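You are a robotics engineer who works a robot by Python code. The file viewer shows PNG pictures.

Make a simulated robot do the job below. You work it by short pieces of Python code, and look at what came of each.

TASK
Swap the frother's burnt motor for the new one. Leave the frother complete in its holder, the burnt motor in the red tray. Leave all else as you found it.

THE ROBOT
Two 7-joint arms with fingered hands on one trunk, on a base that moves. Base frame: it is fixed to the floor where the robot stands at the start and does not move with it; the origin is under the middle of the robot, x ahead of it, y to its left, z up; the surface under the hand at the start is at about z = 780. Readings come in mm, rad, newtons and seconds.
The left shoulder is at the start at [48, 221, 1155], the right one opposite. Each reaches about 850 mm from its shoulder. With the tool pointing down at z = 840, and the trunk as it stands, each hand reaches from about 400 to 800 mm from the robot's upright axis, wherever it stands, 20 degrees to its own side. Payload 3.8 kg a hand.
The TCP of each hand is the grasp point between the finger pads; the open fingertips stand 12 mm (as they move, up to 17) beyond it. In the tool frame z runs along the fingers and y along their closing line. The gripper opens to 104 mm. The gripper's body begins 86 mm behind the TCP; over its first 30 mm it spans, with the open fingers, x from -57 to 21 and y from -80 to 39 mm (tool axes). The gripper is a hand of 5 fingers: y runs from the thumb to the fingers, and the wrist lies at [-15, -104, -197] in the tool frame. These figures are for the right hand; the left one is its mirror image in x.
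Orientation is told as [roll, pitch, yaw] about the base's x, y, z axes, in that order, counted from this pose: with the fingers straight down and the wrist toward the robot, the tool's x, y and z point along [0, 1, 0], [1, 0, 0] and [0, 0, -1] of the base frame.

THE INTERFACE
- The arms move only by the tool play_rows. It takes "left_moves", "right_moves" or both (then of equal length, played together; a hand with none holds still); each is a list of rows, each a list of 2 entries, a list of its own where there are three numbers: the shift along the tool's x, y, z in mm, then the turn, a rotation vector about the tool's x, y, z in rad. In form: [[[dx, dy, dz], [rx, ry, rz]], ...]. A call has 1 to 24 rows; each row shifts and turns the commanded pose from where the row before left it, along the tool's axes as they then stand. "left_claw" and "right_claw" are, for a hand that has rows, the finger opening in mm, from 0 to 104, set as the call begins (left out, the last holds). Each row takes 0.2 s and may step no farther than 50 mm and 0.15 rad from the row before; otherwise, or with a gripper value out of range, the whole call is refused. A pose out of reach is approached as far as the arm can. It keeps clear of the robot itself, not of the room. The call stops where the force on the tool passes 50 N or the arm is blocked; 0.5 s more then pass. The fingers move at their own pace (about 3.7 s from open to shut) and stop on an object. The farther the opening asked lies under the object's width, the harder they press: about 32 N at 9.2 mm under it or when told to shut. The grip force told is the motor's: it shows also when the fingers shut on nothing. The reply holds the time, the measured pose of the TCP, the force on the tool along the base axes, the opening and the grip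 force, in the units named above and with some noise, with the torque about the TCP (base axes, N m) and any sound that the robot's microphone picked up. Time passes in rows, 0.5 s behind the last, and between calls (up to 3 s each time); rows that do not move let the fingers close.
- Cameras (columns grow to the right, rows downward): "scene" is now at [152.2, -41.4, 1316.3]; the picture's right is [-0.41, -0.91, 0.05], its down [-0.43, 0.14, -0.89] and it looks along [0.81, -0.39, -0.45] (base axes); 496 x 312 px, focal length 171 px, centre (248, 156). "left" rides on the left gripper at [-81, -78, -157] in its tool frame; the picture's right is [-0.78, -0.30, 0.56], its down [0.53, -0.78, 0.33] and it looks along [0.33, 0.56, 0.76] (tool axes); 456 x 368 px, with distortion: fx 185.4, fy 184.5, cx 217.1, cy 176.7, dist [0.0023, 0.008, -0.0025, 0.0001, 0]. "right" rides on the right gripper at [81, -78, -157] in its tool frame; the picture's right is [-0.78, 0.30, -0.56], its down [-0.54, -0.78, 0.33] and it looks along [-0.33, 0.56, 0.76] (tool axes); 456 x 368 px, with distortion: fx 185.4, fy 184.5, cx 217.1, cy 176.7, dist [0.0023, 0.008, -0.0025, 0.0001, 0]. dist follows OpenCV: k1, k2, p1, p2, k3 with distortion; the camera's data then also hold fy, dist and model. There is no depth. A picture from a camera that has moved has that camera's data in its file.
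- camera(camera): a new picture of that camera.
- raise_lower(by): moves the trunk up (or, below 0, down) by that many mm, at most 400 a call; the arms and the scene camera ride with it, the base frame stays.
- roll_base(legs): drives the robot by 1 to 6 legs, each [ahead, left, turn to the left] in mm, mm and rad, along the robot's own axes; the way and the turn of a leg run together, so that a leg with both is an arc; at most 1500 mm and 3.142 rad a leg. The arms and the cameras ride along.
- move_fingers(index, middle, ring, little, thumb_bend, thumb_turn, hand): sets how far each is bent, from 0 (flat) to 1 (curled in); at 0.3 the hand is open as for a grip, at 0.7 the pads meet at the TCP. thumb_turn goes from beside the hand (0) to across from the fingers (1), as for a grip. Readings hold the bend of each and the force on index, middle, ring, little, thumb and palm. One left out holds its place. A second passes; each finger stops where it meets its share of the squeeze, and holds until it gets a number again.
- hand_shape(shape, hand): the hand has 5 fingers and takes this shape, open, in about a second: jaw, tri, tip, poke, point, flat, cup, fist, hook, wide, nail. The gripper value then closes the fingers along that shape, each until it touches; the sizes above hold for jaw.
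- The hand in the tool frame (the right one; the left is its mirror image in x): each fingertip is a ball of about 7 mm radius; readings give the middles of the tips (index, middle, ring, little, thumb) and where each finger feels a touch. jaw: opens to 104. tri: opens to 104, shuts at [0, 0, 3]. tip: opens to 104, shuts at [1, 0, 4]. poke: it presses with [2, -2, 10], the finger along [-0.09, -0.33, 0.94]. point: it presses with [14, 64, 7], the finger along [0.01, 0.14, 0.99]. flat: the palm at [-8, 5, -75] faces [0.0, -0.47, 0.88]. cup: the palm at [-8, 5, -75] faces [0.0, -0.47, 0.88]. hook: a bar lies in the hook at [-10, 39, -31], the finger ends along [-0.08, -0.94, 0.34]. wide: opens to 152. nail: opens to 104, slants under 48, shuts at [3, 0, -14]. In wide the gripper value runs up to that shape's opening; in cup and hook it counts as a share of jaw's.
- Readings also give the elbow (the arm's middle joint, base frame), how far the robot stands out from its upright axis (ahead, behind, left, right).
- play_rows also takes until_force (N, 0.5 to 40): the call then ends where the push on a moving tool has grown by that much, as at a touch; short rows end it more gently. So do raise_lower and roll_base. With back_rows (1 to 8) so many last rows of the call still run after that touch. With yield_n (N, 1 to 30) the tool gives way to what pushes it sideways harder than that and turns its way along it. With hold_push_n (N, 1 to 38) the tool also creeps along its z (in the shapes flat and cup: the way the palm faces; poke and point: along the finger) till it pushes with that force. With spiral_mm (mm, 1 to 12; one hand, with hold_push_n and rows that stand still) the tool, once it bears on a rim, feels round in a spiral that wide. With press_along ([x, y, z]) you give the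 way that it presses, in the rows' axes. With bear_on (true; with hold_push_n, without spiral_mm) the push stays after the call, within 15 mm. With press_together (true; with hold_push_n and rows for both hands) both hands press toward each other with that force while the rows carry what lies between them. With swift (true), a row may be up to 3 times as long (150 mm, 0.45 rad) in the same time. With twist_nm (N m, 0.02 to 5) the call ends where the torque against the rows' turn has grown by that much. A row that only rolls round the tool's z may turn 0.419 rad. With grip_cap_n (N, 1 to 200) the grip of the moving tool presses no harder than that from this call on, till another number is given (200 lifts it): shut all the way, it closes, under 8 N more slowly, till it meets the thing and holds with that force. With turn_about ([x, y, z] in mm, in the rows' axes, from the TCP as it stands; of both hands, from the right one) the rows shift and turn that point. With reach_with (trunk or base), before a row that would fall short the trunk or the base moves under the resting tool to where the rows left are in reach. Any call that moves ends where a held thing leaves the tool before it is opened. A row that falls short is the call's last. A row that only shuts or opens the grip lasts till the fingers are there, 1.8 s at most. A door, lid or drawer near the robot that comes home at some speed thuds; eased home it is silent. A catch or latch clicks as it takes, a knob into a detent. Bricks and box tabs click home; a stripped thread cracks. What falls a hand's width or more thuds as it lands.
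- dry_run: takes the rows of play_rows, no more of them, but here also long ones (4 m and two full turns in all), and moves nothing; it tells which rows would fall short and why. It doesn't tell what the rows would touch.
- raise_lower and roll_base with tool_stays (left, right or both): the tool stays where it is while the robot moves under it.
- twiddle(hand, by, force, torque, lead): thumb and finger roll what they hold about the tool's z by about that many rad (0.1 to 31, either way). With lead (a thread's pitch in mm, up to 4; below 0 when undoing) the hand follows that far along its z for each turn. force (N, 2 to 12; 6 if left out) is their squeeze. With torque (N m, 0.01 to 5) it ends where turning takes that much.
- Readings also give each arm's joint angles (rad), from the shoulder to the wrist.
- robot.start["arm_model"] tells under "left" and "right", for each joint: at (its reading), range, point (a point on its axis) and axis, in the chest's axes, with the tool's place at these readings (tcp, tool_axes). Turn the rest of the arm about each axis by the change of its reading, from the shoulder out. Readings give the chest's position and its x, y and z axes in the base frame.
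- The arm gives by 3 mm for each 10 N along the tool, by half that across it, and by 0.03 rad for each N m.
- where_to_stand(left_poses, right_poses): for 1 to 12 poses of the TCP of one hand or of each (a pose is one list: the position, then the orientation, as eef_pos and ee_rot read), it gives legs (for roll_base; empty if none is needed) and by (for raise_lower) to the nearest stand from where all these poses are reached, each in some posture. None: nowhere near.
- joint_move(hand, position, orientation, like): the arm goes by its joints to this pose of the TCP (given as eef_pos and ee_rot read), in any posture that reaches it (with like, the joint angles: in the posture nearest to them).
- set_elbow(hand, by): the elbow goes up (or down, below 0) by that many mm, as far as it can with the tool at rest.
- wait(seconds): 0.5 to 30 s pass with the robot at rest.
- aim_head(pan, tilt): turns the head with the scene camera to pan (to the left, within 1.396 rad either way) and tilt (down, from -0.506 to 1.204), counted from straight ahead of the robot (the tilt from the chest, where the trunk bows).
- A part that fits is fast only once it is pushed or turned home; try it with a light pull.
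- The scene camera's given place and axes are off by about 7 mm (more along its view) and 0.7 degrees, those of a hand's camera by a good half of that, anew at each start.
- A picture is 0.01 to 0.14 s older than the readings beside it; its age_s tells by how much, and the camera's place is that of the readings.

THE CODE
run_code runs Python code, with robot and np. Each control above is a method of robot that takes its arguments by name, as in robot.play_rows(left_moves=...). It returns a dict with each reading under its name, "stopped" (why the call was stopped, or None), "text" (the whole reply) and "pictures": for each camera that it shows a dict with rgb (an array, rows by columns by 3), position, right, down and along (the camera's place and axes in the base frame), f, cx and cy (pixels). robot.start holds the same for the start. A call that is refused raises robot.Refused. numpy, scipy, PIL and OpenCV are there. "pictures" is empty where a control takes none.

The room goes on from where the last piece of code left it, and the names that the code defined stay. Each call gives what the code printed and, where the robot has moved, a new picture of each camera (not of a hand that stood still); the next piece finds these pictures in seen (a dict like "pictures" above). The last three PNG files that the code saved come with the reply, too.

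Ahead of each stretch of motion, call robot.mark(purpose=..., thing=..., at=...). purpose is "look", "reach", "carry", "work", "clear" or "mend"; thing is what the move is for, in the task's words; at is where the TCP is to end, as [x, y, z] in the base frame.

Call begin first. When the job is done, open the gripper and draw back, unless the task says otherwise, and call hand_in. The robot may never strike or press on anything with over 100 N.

Request:
begin()

```text
The code runs in /workdir/runs/start0.
time_s: 0.0
left_eef_pos: [466.3, 111.0, 1119.5]
left_ee_rot: [0.001, 0.0, 0.0]
left_contact_force: [0.7, 0.3, 0.1]
left_wrist_torque: [0.02, -0.02, 0.0]
left_width: 103.7
left_gripper_force: 0.0
left_shape: jaw
left_bend: [0.3, 0.3, 0.3, 0.3, 0.3, 0.97]
left_finger forces: [0.0, 0.1, 0.0, 0.0, 0.0, 0.0]
left_fingertips: [[-6.0, 58.2, 2.8], [10.3, 59.9, 4.2], [28.5, 59.2, 0.2], [43.8, 57.5, -18.8], [0.4, -59.4, 1.6]]
left_joint angles: [1.436, 0.62, -0.761, 2.082, 0.986, -2.011, 1.026]
left_elbow: [294.0, 371.7, 1110.4]
right_eef_pos: [456.0, -312.7, 1105.1]
right_ee_rot: [0.001, 0.0, 0.0]
right_contact_force: [0.9, -0.5, -0.7]
right_wrist_torque: [0.02, 0.01, 0.01]
right_width: 103.5
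right_gripper_force: 0.1
right_shape: jaw
right_bend: [0.3, 0.3, 0.3, 0.3, 0.3, 0.97]
right_finger forces: [0.0, 0.1, 0.0, 0.1, 0.1, 0.1]
right_fingertips: [[5.6, 57.6, 2.7], [-11.0, 59.0, 4.2], [-27.9, 59.0, -0.4], [-42.4, 57.4, -18.1], [1.0, -59.0, 1.5]]
right_joint angles: [0.169, 1.888, 0.304, 2.124, 1.628, -1.159, 0.682]
right_elbow: [69.2, -495.1, 1255.2]
trunk travel left (down, up): [-233.0, 223.0]
robot x, y, heading: [-0.9, -1.4, -0.001]
stands out: [542.0, 316.0, 448.0, 572.0]
chest position: [7.4, 0.1, 1161.8]
chest axes: [[0.9913, 0.0, -0.1319], [0.0, 1.0, 0.0001], [0.1319, 0.0, 0.9913]]
head pan, tilt: [-0.422, 0.344]
at 0 s; pictures: scene, right, left
```

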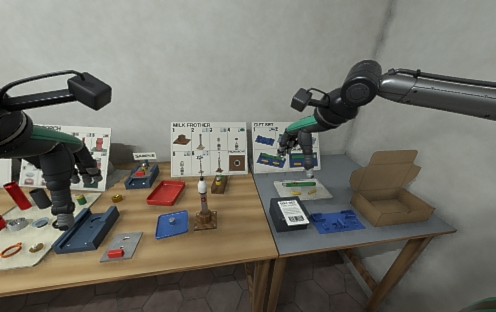

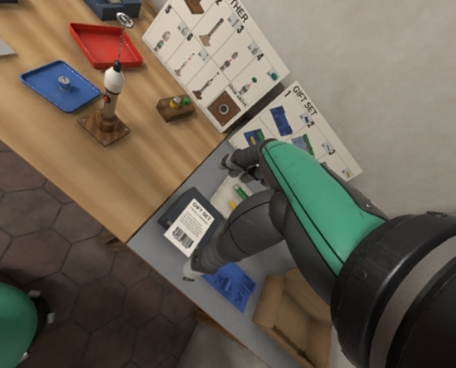

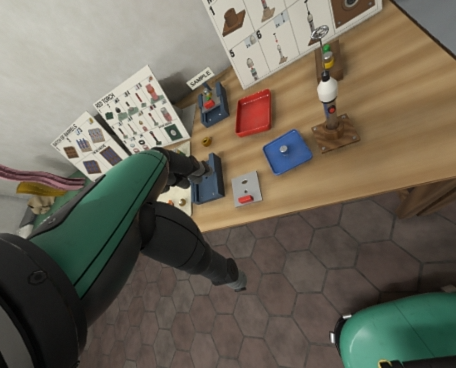

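```python
from PIL import Image
import cv2, os
print(os.getcwd(), os.listdir('.'))
print(robot.start.keys())
P=robot.start['pictures']
for k,v in P.items():
    print(k,{a:(b if a!='rgb' else b.shape) for a,b in v.items()})
def crop(p,box,s,name):
    im=Image.fromarray(p['rgb'] if isinstance(p,dict) else p).crop(box)
    im=im.resize((int(im.width*s),int(im.height*s)),Image.LANCZOS); im.save(name)
crop(P['scene'],(140,110,270,250),8,'a.png')
crop(P['right'],(0,0,300,160),4,'b.png')
crop(P['left'],(190,0,400,210),5,'c.png')
print(robot.start['arm_model'])
```

```text
/workdir/runs/start0 ['now.json', '.link', '.new', '.mark', '.shown', 'printed.txt', 'pics']
dict_keys(['stopped', 'text', 'time_s', 'left_eef_pos', 'left_ee_rot', 'left_contact_force', 'left_wrist_torque', 'left_width', 'left_gripper_force', 'left_shape', 'left_bend', 'left_finger forces', 'left_fingertips', 'left_joint angles', 'left_elbow', 'right_eef_pos', 'right_ee_rot', 'right_contact_force', 'right_wrist_torque', 'right_width', 'right_gripper_force', 'right_shape', 'right_bend', 'right_finger forces', 'right_fingertips', 'right_joint angles', 'right_elbow', 'trunk travel left (down, up)', 'robot x, y, heading', 'stands out', 'chest position', 'chest axes', 'head pan, tilt', 'pictures', 'arm_model'])
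scene {'position': array([ 152.2,  -41.4, 1316.3]), 'right': array([-0.4068, -0.9119,  0.0541]), 'down': array([-0.4284,  0.1381, -0.893 ]), 'along': array([ 0.8069, -0.3864, -0.4469]), 'f': 170.6, 'cx': 248.0, 'cy': 156.0, 'age_s': 0.069, 'rgb': (312, 496, 3)}
right {'position': array([ 378.9, -232.6, 1263.7]), 'right': array([ 0.2975, -0.7757,  0.5564]), 'down': array([-0.7765, -0.5357, -0.3316]), 'along': array([ 0.5553, -0.3335, -0.7618]), 'f': 185.4, 'cx': 217.1, 'cy': 176.7, 'fy': 184.5, 'dist': array([ 0.0023,  0.008 , -0.0025,  0.0001,  0.    ]), 'model': 'radial', 'age_s': 0.075, 'rgb': (368, 456, 3)}
left {'position': array([ 390.2,   30.1, 1276.6]), 'right': array([-0.2958, -0.7769, -0.5559]), 'down': array([-0.777 ,  0.5342, -0.3332]), 'along': array([ 0.5558,  0.3333, -0.7617]), 'f': 185.4, 'cx': 217.1, 'cy': 176.7, 'fy': 184.5, 'dist': array([ 0.0023,  0.008 , -0.0025,  0.0001,  0.    ]), 'model': 'radial', 'age_s': 0.076, 'rgb': (368, 456, 3)}
{'left': {'at': [1.43588, 0.61907, -0.76184, 2.08288, 0.98541, -2.0101, 1.0266], 'range': [[-1.15192, 2.96706], [-0.40143, 2.56563], [-2.56563, 2.56563], [0.03491, 2.51327], [-2.86234, 2.86234], [-2.00713, 2.00713], [-3.00197, 3.00197]], 'point': [[39.7, 152.1, 0.2], [39.7, 221.2, 0.2], [110.4, 272.0, -9.4], [290.0, 374.0, -12.1], [321.7, 299.5, 61.0], [329.5, 126.8, 201.9], [368.1, 126.9, 162.7]], 'axis': [[0.0, -1.0, 0.0], [0.1343, 0.0, 0.9909], [-0.807, -0.5803, 0.1094], [0.3234, -0.5893, -0.7403], [-0.0353, 0.7743, -0.6318], [-0.6094, -0.5177, -0.6005], [-0.7018, 0.0, 0.7123]], 'slides': [False, False, False, False, False, False, False], 'tcp': [459.1, 111.9, 20.1], 'tool_axes': [[-0.0001, 1.0, 0.0], [0.9913, 0.0001, 0.1318], [0.1318, 0.0, -0.9913]]}, 'right': {'at': [0.16877, 1.88845, 0.30316, 2.12424, 1.62909,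 -1.1582, 0.68312], 'range': [[-1.15192, 2.96706], [-0.40143, 2.56563], [-2.56563, 2.56563], [0.03491, 2.51327], [-2.86234, 2.86234], [-2.00713, 2.00713], [-3.00197, 3.00197]], 'point': [[39.7, -152.0, 0.2], [39.7, -221.0, 0.2], [35.1, -304.3, 27.2], [50.8, -495.7, 103.2], [146.0, -457.4, 140.1], [321.6, -328.4, 187.5], [360.2, -328.4, 148.3]], 'axis': [[0.0, -1.0, 0.0], [-0.9858, 0.0, -0.1682], [-0.0525, -0.95, 0.3079], [-0.4468, 0.2981, 0.8435], [0.7874, 0.5786, 0.2126], [0.45, -0.7753, 0.4432], [0.7016, -0.0001, -0.7126]], 'slides': [False, False, False, False, False, False, False], 'tcp': [451.1, -313.4, 5.7], 'tool_axes': [[-0.0003, 1.0, -0.0004], [0.9913, 0.0003, 0.1315], [0.1315, -0.0004, -0.9913]]}}
at 0 s; pictures: a.png, b.png, c.png
```

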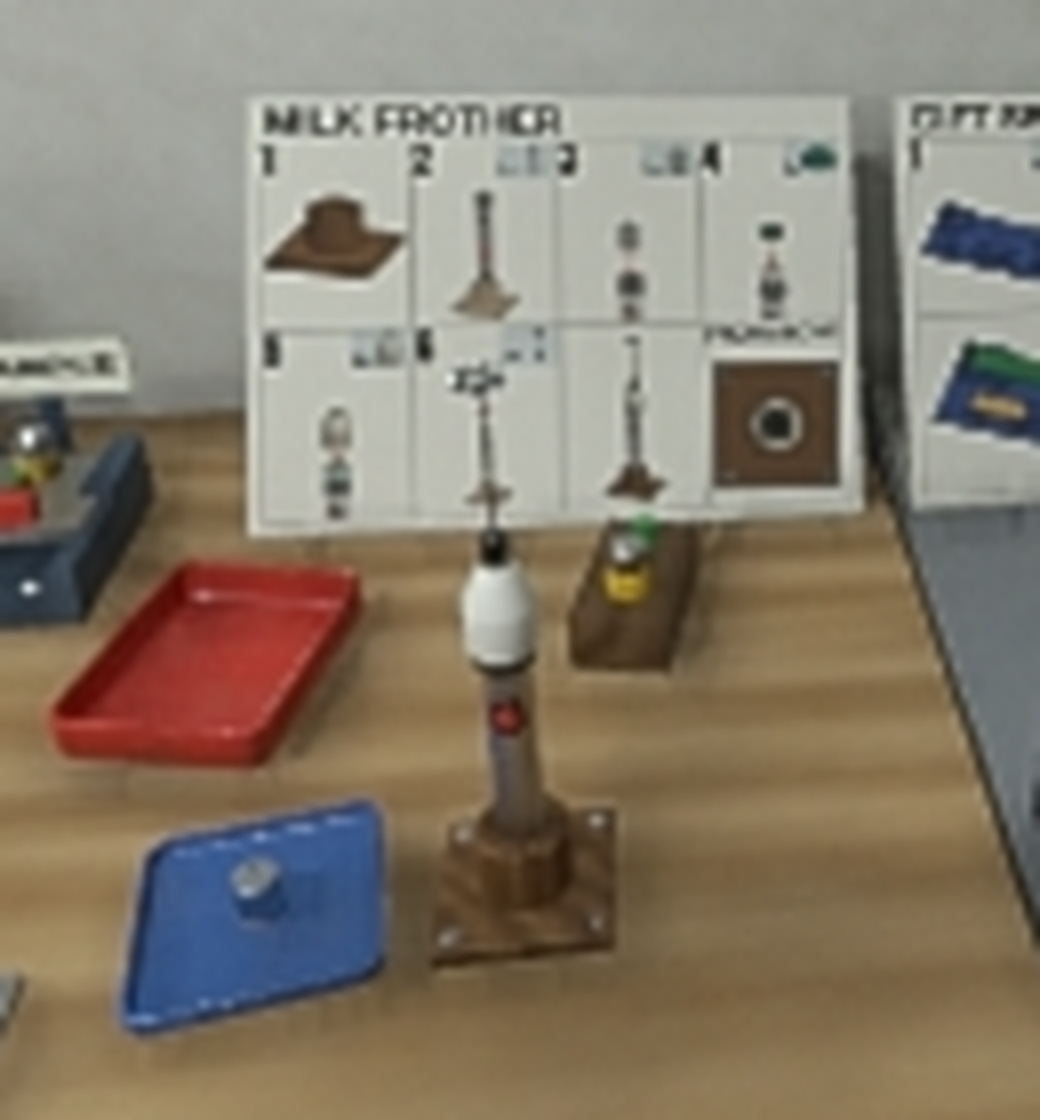

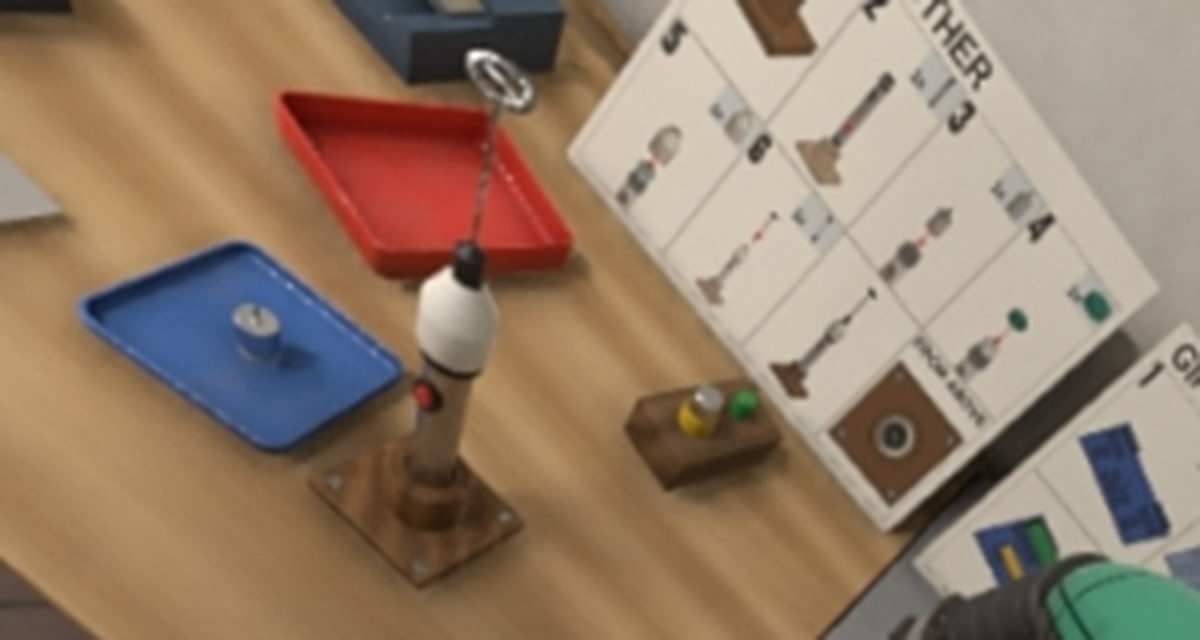

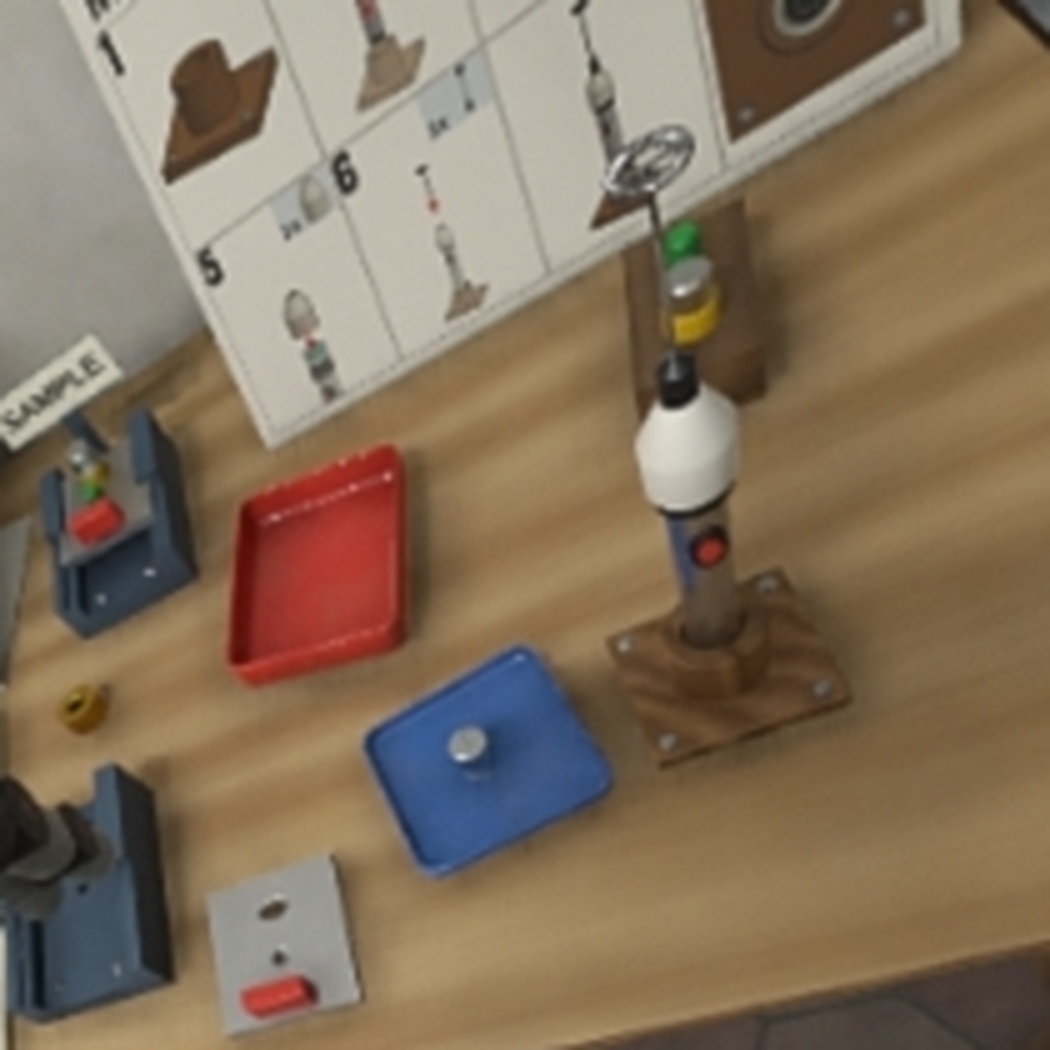

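```python
from scipy.spatial.transform import Rotation as Rot
def shot(cam,n=1):
    ims=[]
    for i in range(n):
        r=robot.camera(camera=cam); p=r['pictures'][cam]; ims.append(p['rgb'].astype(float))
    p=dict(p); p['rgb']=np.clip(np.mean(ims,0)+.5,0,255).astype(np.uint8); p['all']=ims; p['t']=r.get('time_s')
    return p
def KD(p):
    K=np.array([[p['f'],0,p['cx']],[0,p.get('fy',p['f']),p['cy']],[0,0,1.]]); D=np.array(p.get('dist',np.zeros(5)),float); return K,D
def camR(p): return np.array([p['right'],p['down'],p['along']],float)
def ray(p,uv):
    K,D=KD(p); x=cv2.undistortPoints(np.array([[uv]],float),K,D)[0,0]
    d=camR(p).T@np.array([x[0],x[1],1]); return np.array(p['position'],float),d/np.linalg.norm(d)
def proj(p,X):
    X=np.atleast_2d(np.array(X,float)); K,D=KD(p); c=(X-p['position'])@camR(p).T
    return cv2.projectPoints(c,np.zeros(3),np.zeros(3),K,D)[0][:,0]
def onz(p,uv,z):
    o,d=ray(p,uv); return o+d*(z-o[2])/d[2]
def tri(obs):
    A=np.zeros((3,3));b=np.zeros(3);rs=[]
    for p,uv in obs:
        o,d=ray(p,uv);M=np.eye(3)-np.outer(d,d);A+=M;b+=M@o;rs.append((o,M))
    X=np.linalg.solve(A,b); return X.round(1),[round(float(np.linalg.norm(M@(X-o))),1) for o,M in rs]
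S0=shot('scene',6);R0=shot('right',6);L0=shot('left',6)
print(S0['t'],L0['t'])
s=lambda x,y:(140+x/8-.5,110+y/8-.5)
r=lambda x,y:(x/4-.5,y/4-.5)
l=lambda x,y:(190+x/5-.5,y/5-.5)
pts={'whisktop':(s(478,380),r(500,80),l(650,160)),
'hubtop':(s(493,535),r(470,248),l(678,360)),
'button':(s(507,717),r(423,397),l(710,550)),
'screwNL':(s(449,937),r(334,483),l(668,742)),
'screwNR':(s(596,923),r(421,565),l(821,689)),
'screwFR':(s(596,821),r(508,518),l(768,584)),
'motor':(s(255,877),r(256,320),l(467,745)),
'green':(s(645,525),r(744,402),l(682,237)),
}
for k,(a,b,c) in pts.items():
    print(k,tri([(S0,a),(R0,b),(L0,c)]),tri([(R0,b),(L0,c)]))
crop(R0,(135,0,295,140),8,'a.png')
crop(L0,(200,0,390,100),7,'b.png')
crop(R0,(10,0,150,150),8,'c.png')
```

```text
None None
whisktop (array([ 652.8, -105.2, 1064.5]), [4.6, 3.3, 2.4]) (array([ 653.7, -102.9, 1065.3]), [1.5, 1.5])
hubtop (array([ 652.4, -105.2,  992. ]), [5.6, 4.2, 2.5]) (array([ 653.1, -102.6,  993.5]), [1.8, 1.8])
button (array([ 640. , -101.8,  903.1]), [6.4, 3.9, 3.8]) (array([641.5, -98.4, 902.7]), [1.8, 1.8])
screwNL (array([630.6, -65.1, 792.1]), [7.9, 5.1, 4.4]) (array([632.3, -61.1, 792. ]), [2.4, 2.4])
screwNR (array([ 613.2, -128.4,  793. ]), [8.9, 6.0, 4.9]) (array([ 614.8, -124. ,  793.2]), [3.0, 3.0])
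screwFR (array([ 677.9, -145.8,  791.5]), [7.6, 5.5, 3.8]) (array([ 678.8, -142.1,  792.9]), [2.6, 2.6])
motor (array([683.1,  13.5, 810.2]), [8.9, 5.7, 4.6]) (array([685.2,  17.9, 810.9]), [2.5, 2.5])
green (array([ 862.9, -224.4,  839.8]), [7.9, 4.1, 4.1]) (array([ 864.8, -220.7,  839.5]), [1.0, 1.0])
at 0 s; pictures: a.png, b.png, c.png
```

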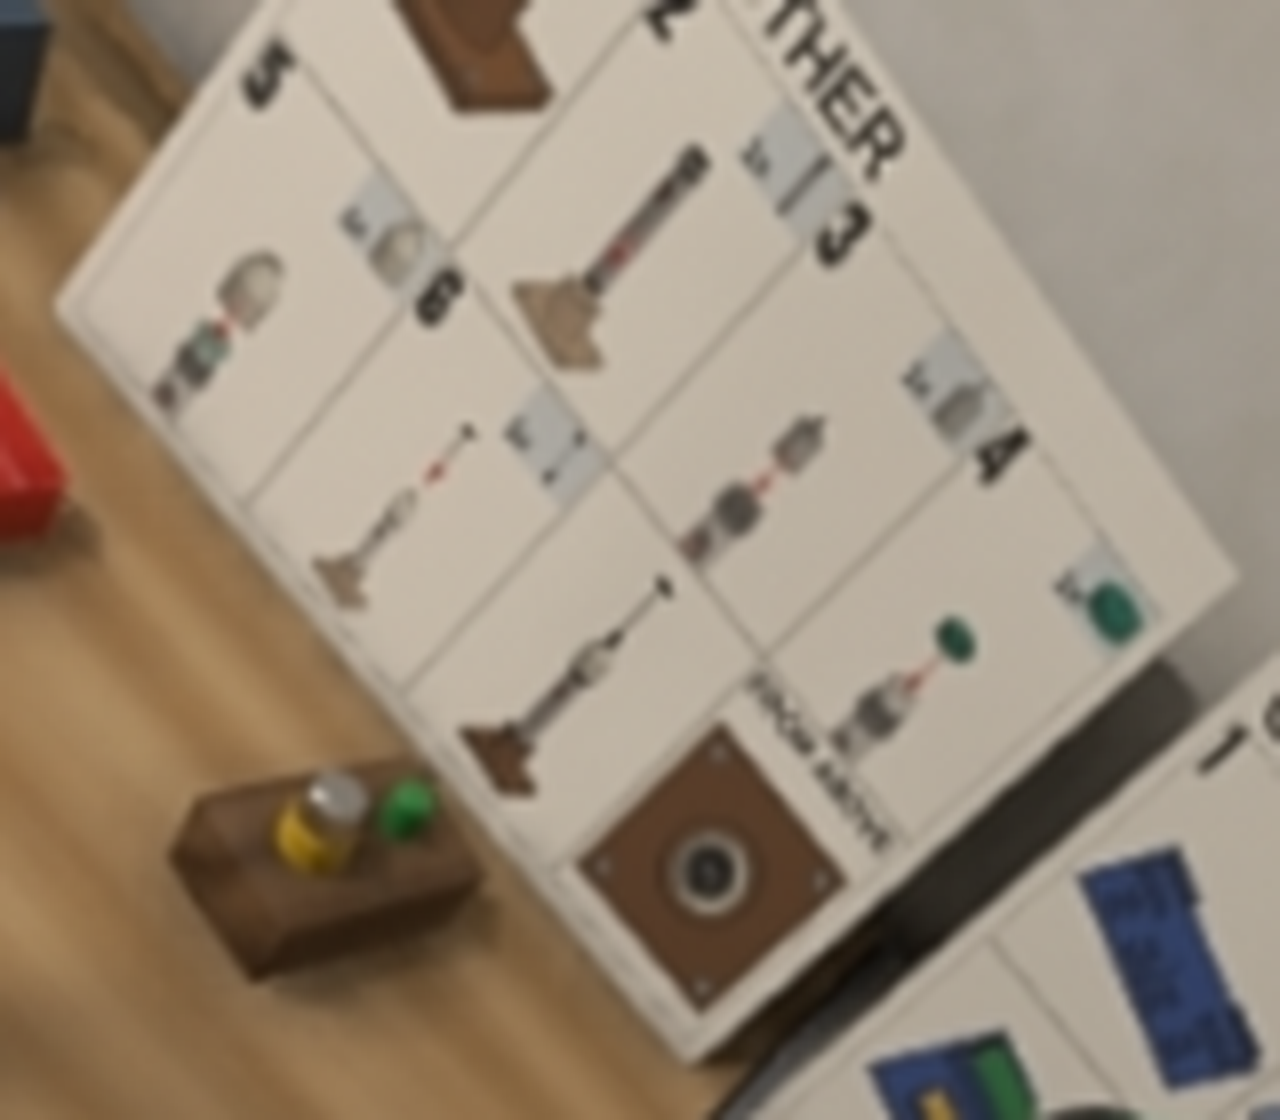

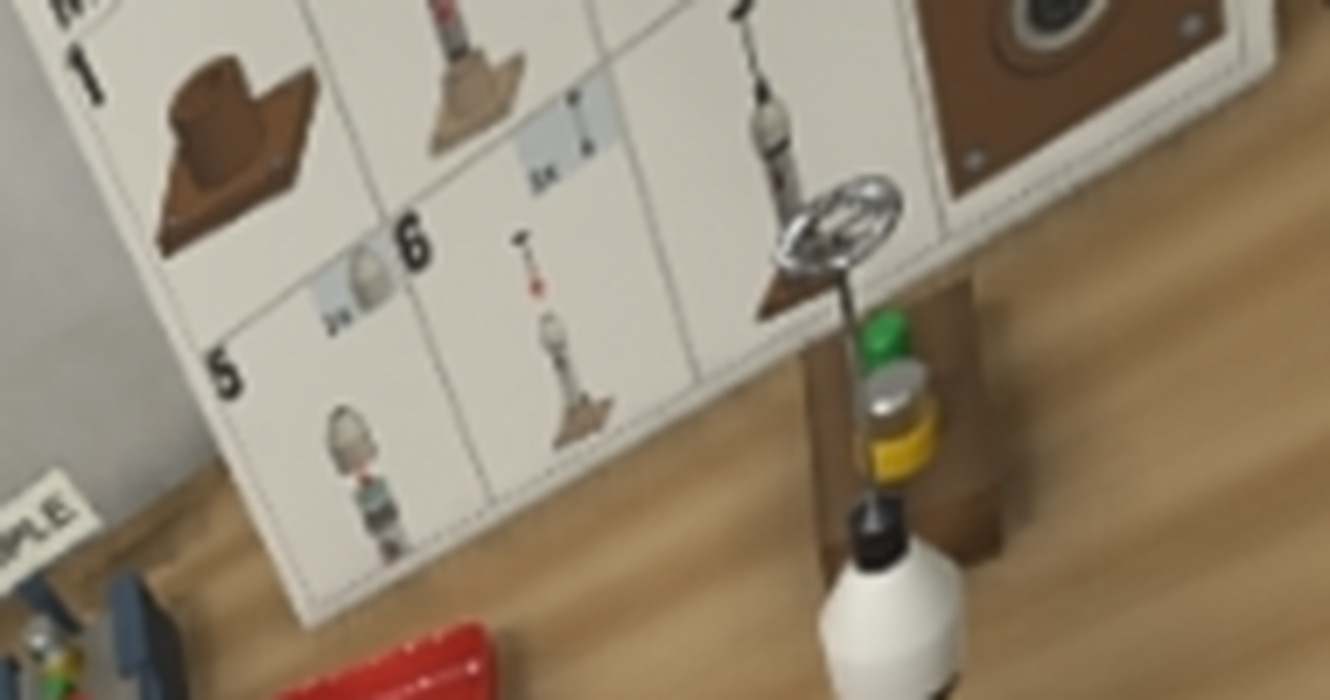

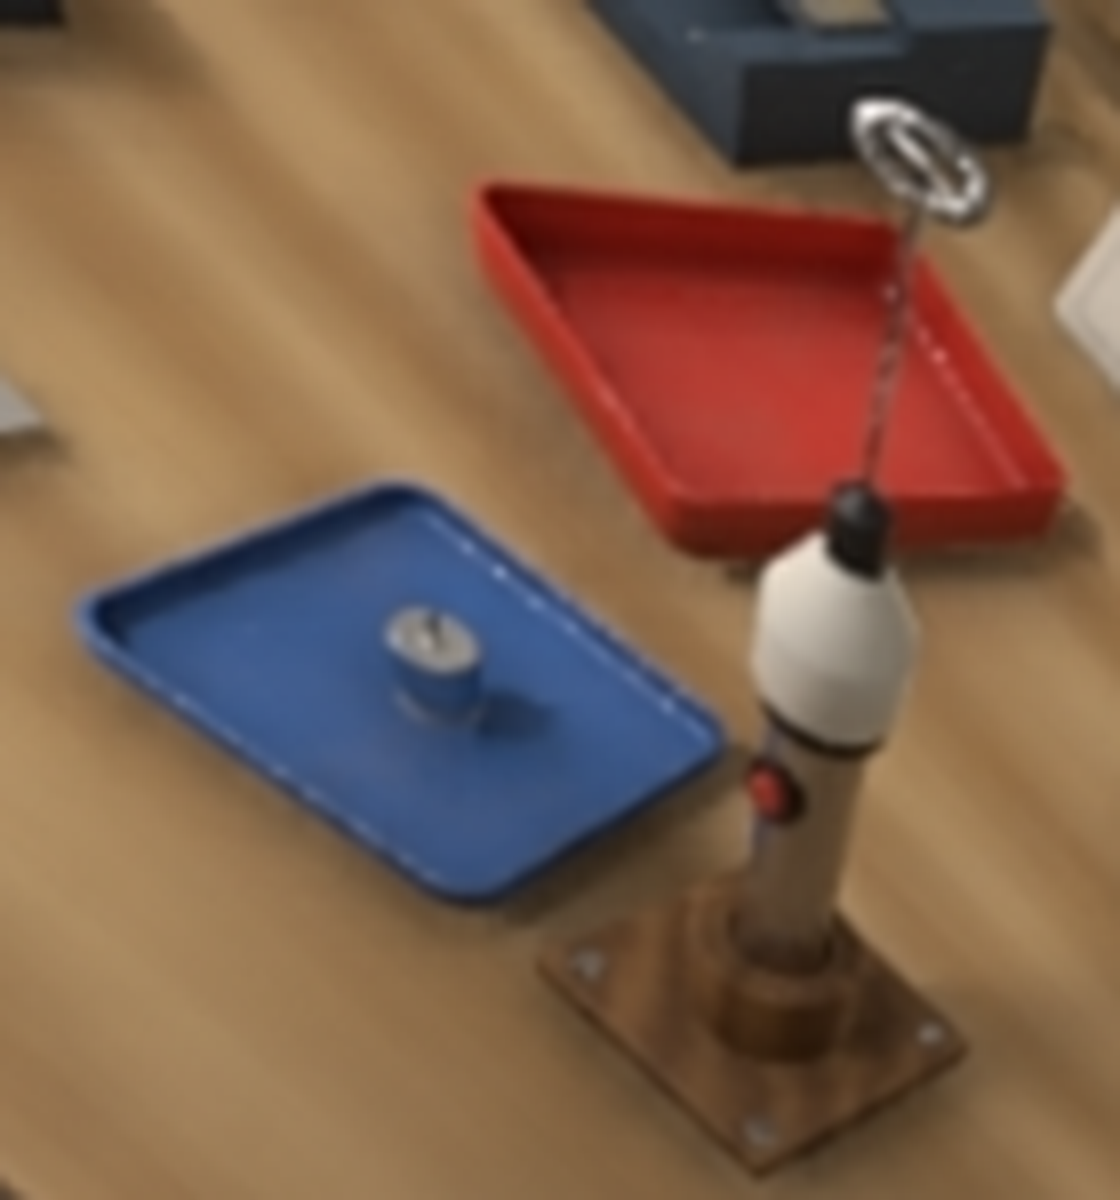

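```python
def ortho(p,z,x0,x1,y0,y1,s=1.5,grid=50):
    xs=np.arange(x1,x0,-1/s);ys=np.arange(y1,y0,-1/s)
    X,Y=np.meshgrid(xs,ys,indexing='ij');Pts=np.stack([X,Y,np.full_like(X,z)],-1).reshape(-1,3)
    uv=fproj(p,Pts).reshape(len(xs),len(ys),2).astype(np.float32)
    im=cv2.remap(p['rgb'],uv[...,0],uv[...,1],cv2.INTER_CUBIC)
    ov=im.copy()
    for x in np.arange(np.ceil(x0/grid)*grid,x1,grid):
        v=int(round((x1-x)*s));cv2.line(ov,(0,v),(im.shape[1],v),(0,255,255),1)
    for y in np.arange(np.ceil(y0/grid)*grid,y1,grid):
        u=int(round((y1-y)*s));cv2.line(ov,(u,0),(u,im.shape[0]),(0,255,255),1)
    im=cv2.addWeighted(im,.75,ov,.25,0)
    for x in np.arange(np.ceil(x0/grid)*grid,x1,grid): cv2.putText(im,str(int(x)),(2,int((x1-x)*s)-2),0,.4,(255,255,0),1)
    for y in np.arange(np.ceil(y0/grid)*grid,y1,grid): cv2.putText(im,str(int(y)),(int((y1-y)*s)+2,12),0,.4,(255,255,0),1)
    return im
def fproj(p,X):
    K,D=KD(p);c=(np.atleast_2d(X)-p['position'])@camR(p).T
    z=np.maximum(c[:,2],1e-3);x=c[:,0]/z;y=c[:,1]/z;r2=x*x+y*y
    k=1+D[0]*r2+D[1]*r2**2+D[4]*r2**3
    xd=x*k+2*D[2]*x*y+D[3]*(r2+2*x*x);yd=y*k+D[2]*(r2+2*y*y)+2*D[3]*x*y
    return np.stack([K[0,0]*xd+K[0,2],K[1,1]*yd+K[1,2]],-1)
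def save(im,n): Image.fromarray(im).save(n)
save(ortho(L0,780,450,1000,-400,300),'a.png')
save(ortho(R0,780,450,1000,-400,300),'b.png')
R_ZERO=np.array([[0,1,0],[1,0,0],[0,0,-1.]]).T
def rpy2R(r): return Rot.from_euler('xyz',r).as_matrix()@R_ZERO
def R2rpy(R): return Rot.from_matrix(R@R_ZERO.T).as_euler('xyz')
def side(p,ax,z0,z1,w=40,s=6,grid=10):
    # picture laid on the upright plane through the axis, facing the camera
    ax=np.array(ax[:2],float);d=ax-p['position'][:2];d/=np.linalg.norm(d);rt=np.array([d[1],-d[0]])
    zs=np.arange(z1,z0,-1/s);us=np.arange(-w,w,1/s)
    Z,U=np.meshgrid(zs,us,indexing='ij');Pts=np.stack([ax[0]+U*rt[0],ax[1]+U*rt[1],Z],-1).reshape(-1,3)
    uv=fproj(p,Pts).reshape(len(zs),len(us),2).astype(np.float32)
    im=cv2.remap(p['rgb'],uv[...,0],uv[...,1],cv2.INTER_CUBIC);ov=im.copy()
    zz=np.arange(np.ceil(z0/grid)*grid,z1,grid);uu=np.arange(-(w//grid)*grid,w,grid)
    for z in zz: v=int(round((z1-z)*s));cv2.line(ov,(0,v),(im.shape[1],v),(0,255,255),1)
    for u in uu: c=int(round((u+w)*s));cv2.line(ov,(c,0),(c,im.shape[0]),(255,0,255) if u==0 else (0,255,255),1)
    im=cv2.addWeighted(im,.75,ov,.25,0)
    for z in zz: cv2.putText(im,str(int(z)),(2,int((z1-z)*s)-2),0,.4,(255,255,0),1)
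    for u in uu[1:]: cv2.putText(im,str(int(u)),(int((u+w)*s)+2,12),0,.4,(255,255,0),1)
    return im
AX=np.array([654,-102.])
save(np.hstack([side(p,AX,770,1090,45,4) for p in (L0,S0,R0)]),'c.png')
print([a for a in dir(robot) if not a.startswith('_')])
```

```text
['Refused', 'start']
at 0 s; pictures: a.png, b.png, c.png
```

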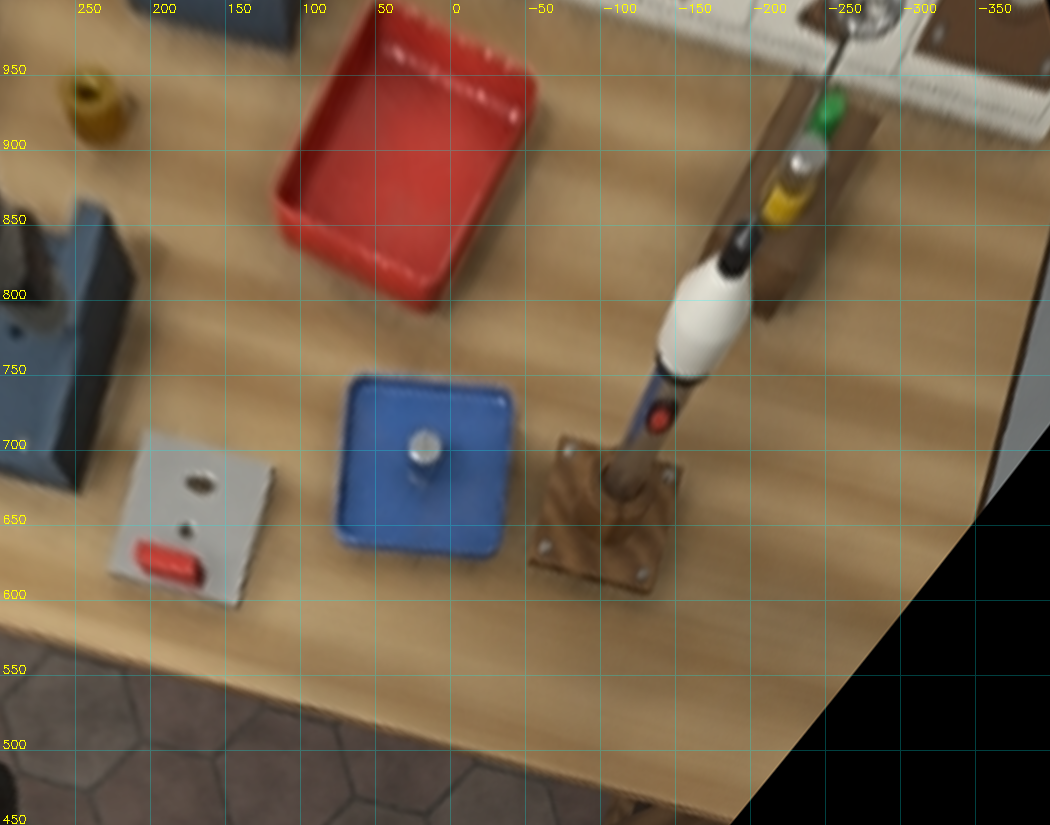

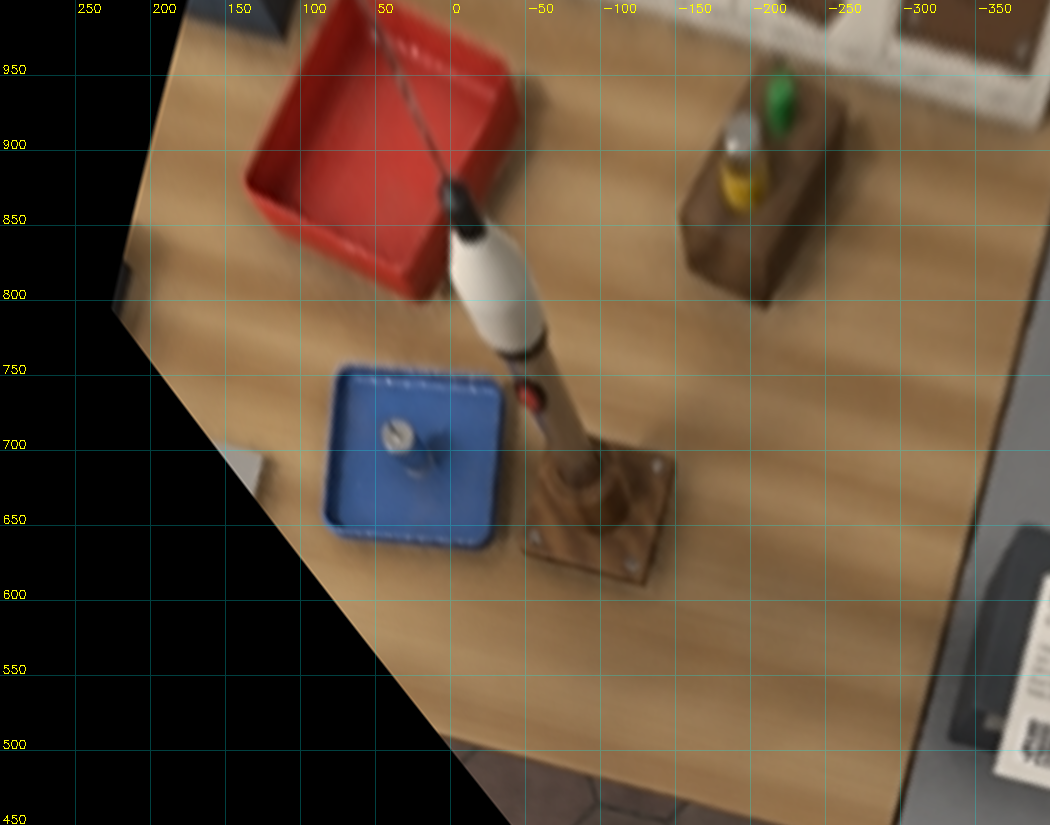

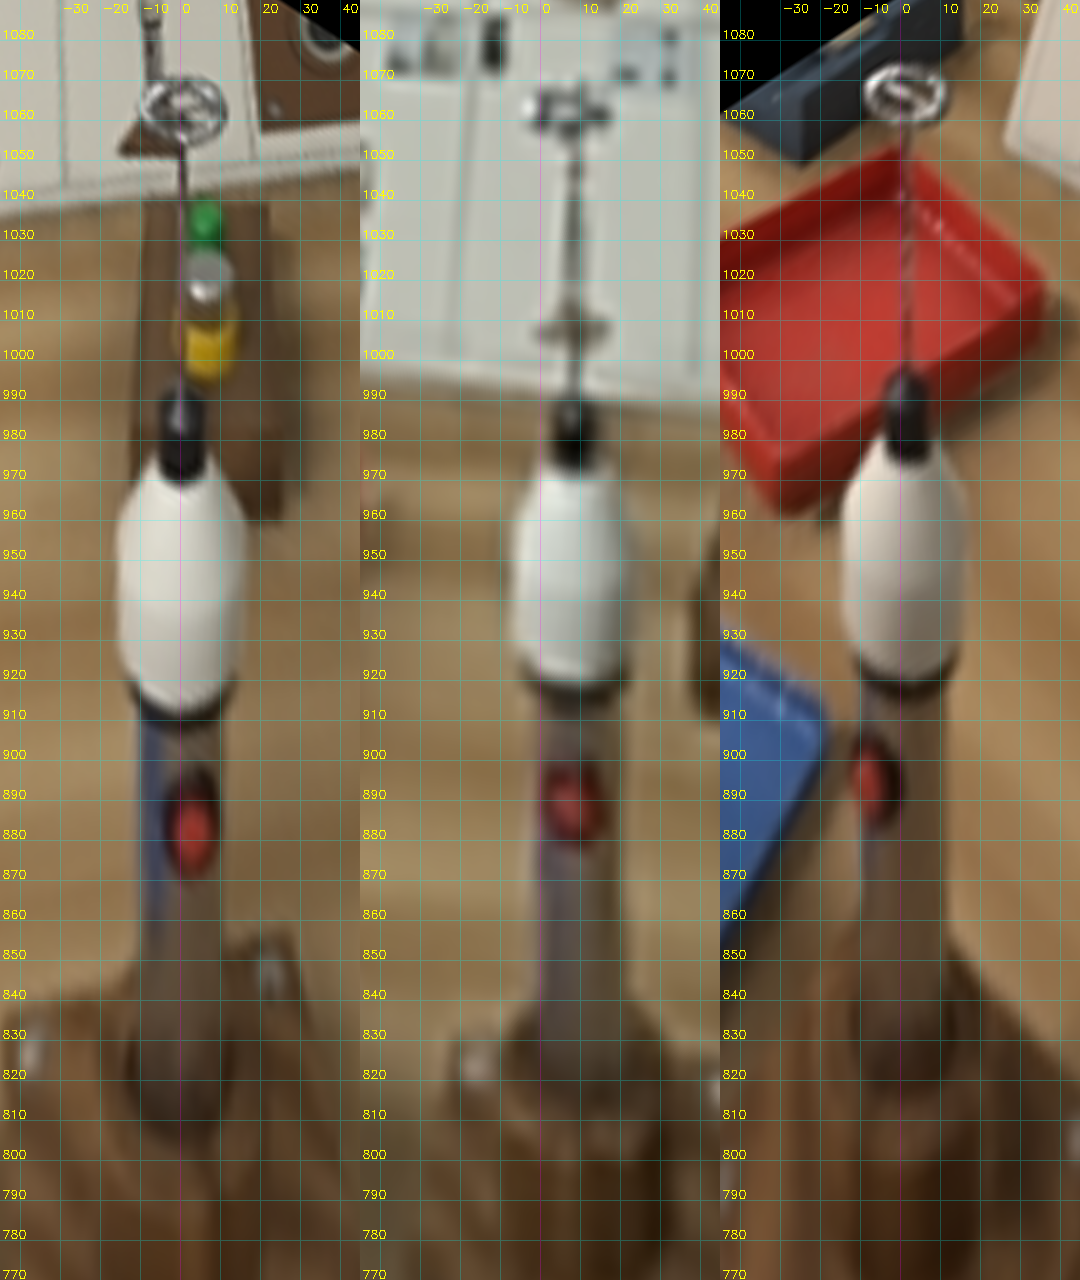

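```python
def Rside(hand,az,pitch=0):
    # fingers point along azimuth az (deg), index uppermost, pitched down by pitch (deg)
    a=np.radians(az);p=np.radians(pitch)
    z=np.array([np.cos(a)*np.cos(p),np.sin(a)*np.cos(p),-np.sin(p)]);up=np.array([np.cos(a)*np.sin(p),np.sin(a)*np.sin(p),np.cos(p)])
    x=up if hand=='right' else -up
    return np.array([x,np.cross(z,x),z]).T
def Rdown(yaw): return rpy2R([0,0,np.radians(yaw)])
def pose(p,R): return [float(v) for v in list(p)+list(R2rpy(R))]
for yaw in (0,-20,-40):
    lp=[pose([875,35,800],Rdown(yaw)),pose([654,-102,1040],Rdown(yaw)),pose([654,-102,940],Rdown(yaw)),pose([685,18,798],Rdown(yaw)),pose([580,0,795],Rdown(yaw)),pose([654,-102,878],Rside('left',-90))]
    rp=[pose([654,-102,984],Rside('right',80)),pose([630,-240,1030],Rside('right',80)),pose([620,-230,795],Rdown(20))]
    print(yaw,robot.where_to_stand(left_poses=lp,right_poses=rp))
AM=robot.start['arm_model']
def fk(hand,q,st):
    m=AM[hand];R=np.eye(3);t=np.zeros(3);pts=[]
    for i in range(7):
        a=np.array(m['axis'][i]);p=np.array(m['point'][i]);pts.append(R@p+t)
        Ri=Rot.from_rotvec(a/np.linalg.norm(a)*(q[i]-m['at'][i])).as_matrix()
        t=t+R@(p-Ri@p);R=R@Ri
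    C=np.array(st['chest axes']).T;c=np.array(st['chest position'])
    return C@(R@np.array(m['tcp'])+t)+c,C@R@np.array(m['tool_axes']).T,np.array([C@p+c for p in pts])
ST=robot.start
for h in ('left','right'):
    p,R,pts=fk(h,ST[h+'_joint angles'],ST);print(p.round(1),R.round(3),pts.round(0))
for uv in [(335,330),(350,315),(400,298),(450,292)]: print(onz(L0,uv,250).round(0),onz(L0,uv,100).round(0))
for uv in [(45,300),(30,295),(50,320)]: print(onz(R0,uv,250).round(0),onz(R0,uv,100).round(0))
crop(S0,(0,0,496,312),3,'a.png')
```

```text
0 {'stopped': None, 'text': 'legs: [[150.0, 0.0, 0.0], [0.0, 0.0, -0.262]]\nby: -100.0', 'legs': [[150.0, 0.0, 0.0], [0.0, 0.0, -0.262]], 'by': -100.0, 'pictures': {}}
-20 {'stopped': None, 'text': 'legs: [[225.0, 0.0, 0.0], [0.0, 0.0, -0.262]]\nby: 0.0', 'legs': [[225.0, 0.0, 0.0], [0.0, 0.0, -0.262]], 'by': 0.0, 'pictures': {}}
-40 {'stopped': None, 'text': 'legs: [[150.0, 75.0, 0.0], [0.0, 0.0, -0.262]]\nby: -200.0', 'legs': [[150.0, 75.0, 0.0], [0.0, 0.0, -0.262]], 'by': -200.0, 'pictures': {}}
[ 465.3  112.7 1121.3] [[-0.001  1.    -0.001]
 [ 1.     0.001  0.   ]
 [ 0.    -0.001 -1.   ]] [[  47.  152. 1157.]
 [  47.  221. 1157.]
 [ 116.  272. 1138.]
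 [ 293.  374. 1112.]
 [ 334.  300. 1180.]
 [ 361.  127. 1319.]
 [ 394.  128. 1275.]]
[ 455.4 -313.6 1108.3] [[-0.001  1.     0.001]
 [ 1.     0.001 -0.002]
 [-0.002  0.001 -1.   ]] [[  47. -152. 1157.]
 [  47. -221. 1157.]
 [  46. -304. 1184.]
 [  71. -496. 1257.]
 [ 171. -457. 1281.]
 [ 351. -328. 1306.]
 [ 384. -328. 1262.]]
[188. 241. 250.] [158. 272. 100.]
[219. 161. 250.] [194. 180. 100.]
[230. -20. 250.] [206. -27. 100.]
[ 215. -150.  250.] [ 189. -176.  100.]
[ 221. -217.  250.] [ 198. -215.  100.]
[ 224. -168.  250.] [ 201. -158.  100.]
[ 173. -270.  250.] [ 143. -276.  100.]
at 0 s; pictures: scene, a.png
```

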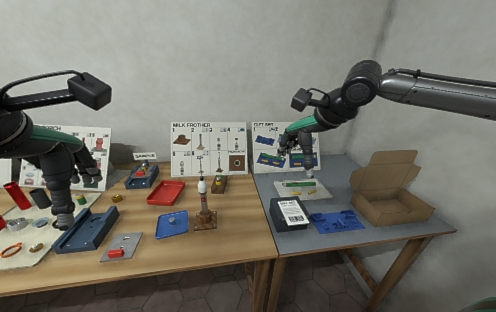

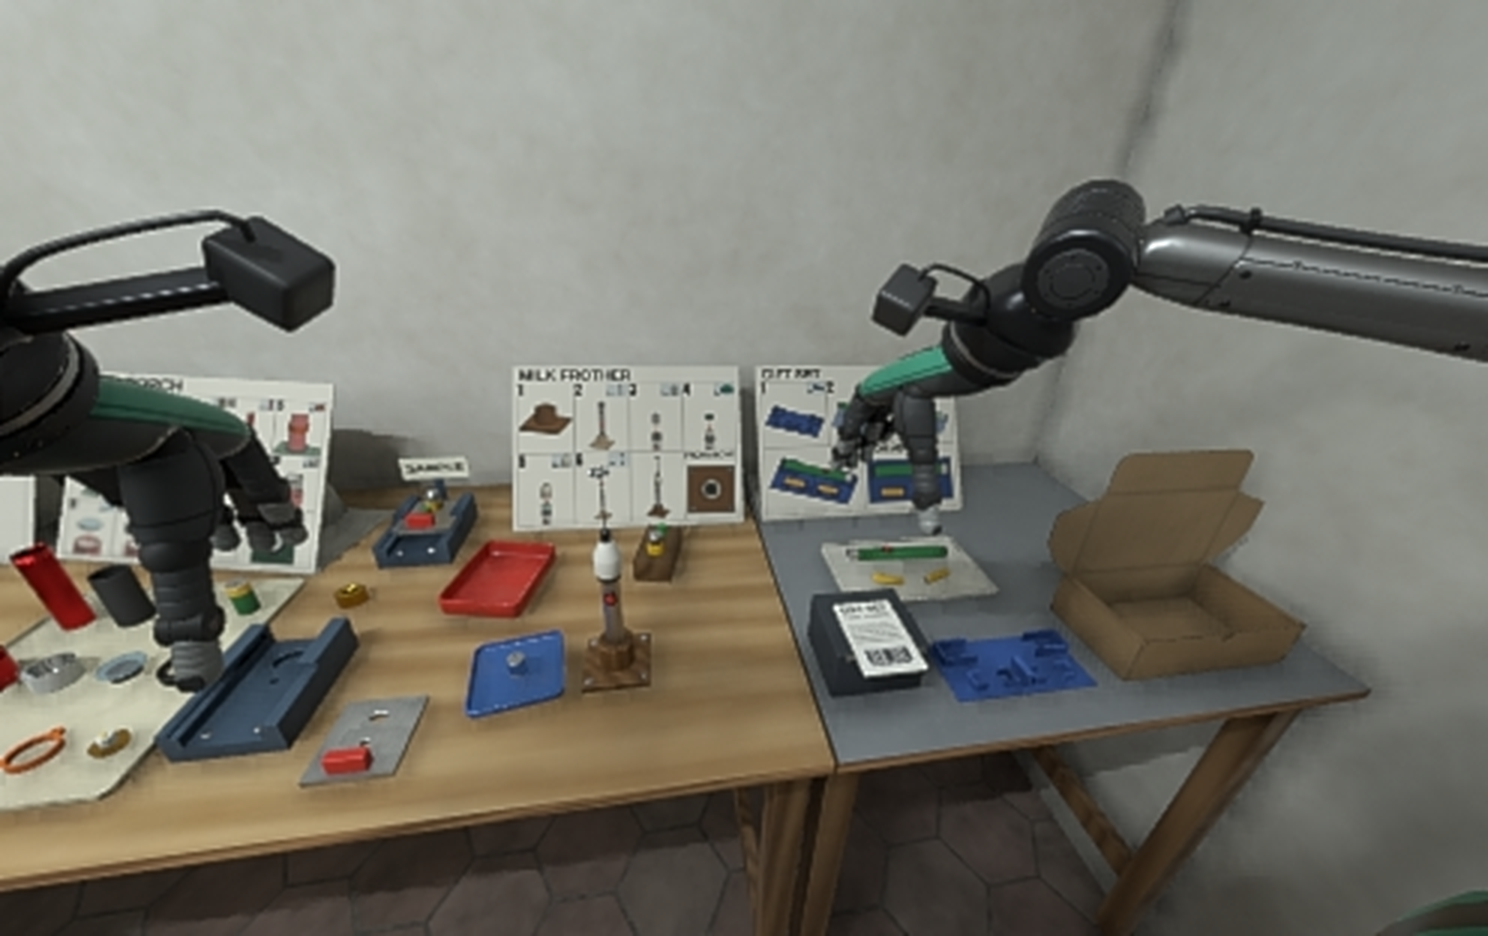

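```python
r=robot.camera(camera='right');print(r.keys(),r['text'])
for i in range(4):
    p=robot.camera(camera='right')['pictures']['right'];print(p['position'],p['along'])
robot.mark(purpose='reach',thing='frother',at=[495,-420,1105])
ST=robot.roll_base(legs=[[135,18,-0.262]]);print(ST['text'])
```

```text
dict_keys(['stopped', 'text', 'taken', 'pictures']) taken
[ 378.9 -232.6 1263.7] [ 0.5553 -0.3335 -0.7618]
[ 378.9 -232.6 1263.7] [ 0.5553 -0.3335 -0.7618]
[ 378.9 -232.6 1263.7] [ 0.5553 -0.3335 -0.7618]
[ 378.9 -232.6 1263.7] [ 0.5553 -0.3335 -0.7618]
time_s: 2.1
left_eef_pos: [615.7, -13.5, 1118.7]
left_ee_rot: [0.0, 0.001, -0.26]
left_contact_force: [-0.2, 0.4, 0.3]
left_wrist_torque: [0.01, 0.06, -0.02]
left_width: 103.7
left_gripper_force: 0.1
left_shape: jaw
left_bend: [0.3, 0.3, 0.3, 0.3, 0.3, 0.97]
left_finger forces: [0.0, 0.0, 0.1, 0.0, 0.0, 0.0]
left_fingertips: [[-6.0, 58.2, 2.8], [10.3, 59.9, 4.2], [28.5, 59.2, 0.2], [43.8, 57.5, -18.8], [0.4, -59.4, 1.6]]
left_joint angles: [1.436, 0.62, -0.763, 2.082, 0.984, -2.011, 1.026]
left_elbow: [514.7, 287.1, 1110.2]
right_eef_pos: [496.9, -420.4, 1105.4]
right_ee_rot: [0.001, 0.002, -0.258]
right_contact_force: [-1.0, 0.9, 0.0]
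right_wrist_torque: [0.0, 0.02, 0.01]
right_width: 103.5
right_gripper_force: 0.0
right_shape: jaw
right_bend: [0.3, 0.3, 0.3, 0.3, 0.3, 0.97]
right_finger forces: [0.0, 0.0, 0.0, 0.1, 0.0, 0.1]
right_fingertips: [[5.6, 57.6, 2.7], [-11.0, 59.0, 4.2], [-27.9, 59.0, -0.4], [-42.4, 57.4, -18.1], [1.0, -59.0, 1.5]]
right_joint angles: [0.169, 1.887, 0.302, 2.124, 1.628, -1.159, 0.682]
right_elbow: [77.6, -499.8, 1257.0]
trunk travel left (down, up): [-233.0, 224.0]
robot x, y, heading: [139.2, 1.0, -0.263]
stands out: [544.0, 381.0, 447.0, 573.0]
chest position: [145.3, -2.3, 1160.3]
chest axes: [[0.958, -0.2543, -0.1328], [0.2566, 0.9665, 0.0001], [0.1283, -0.0342, 0.9911]]
head pan, tilt: [-0.422, 0.344]
at 2 s; pictures: scene, right, left
```

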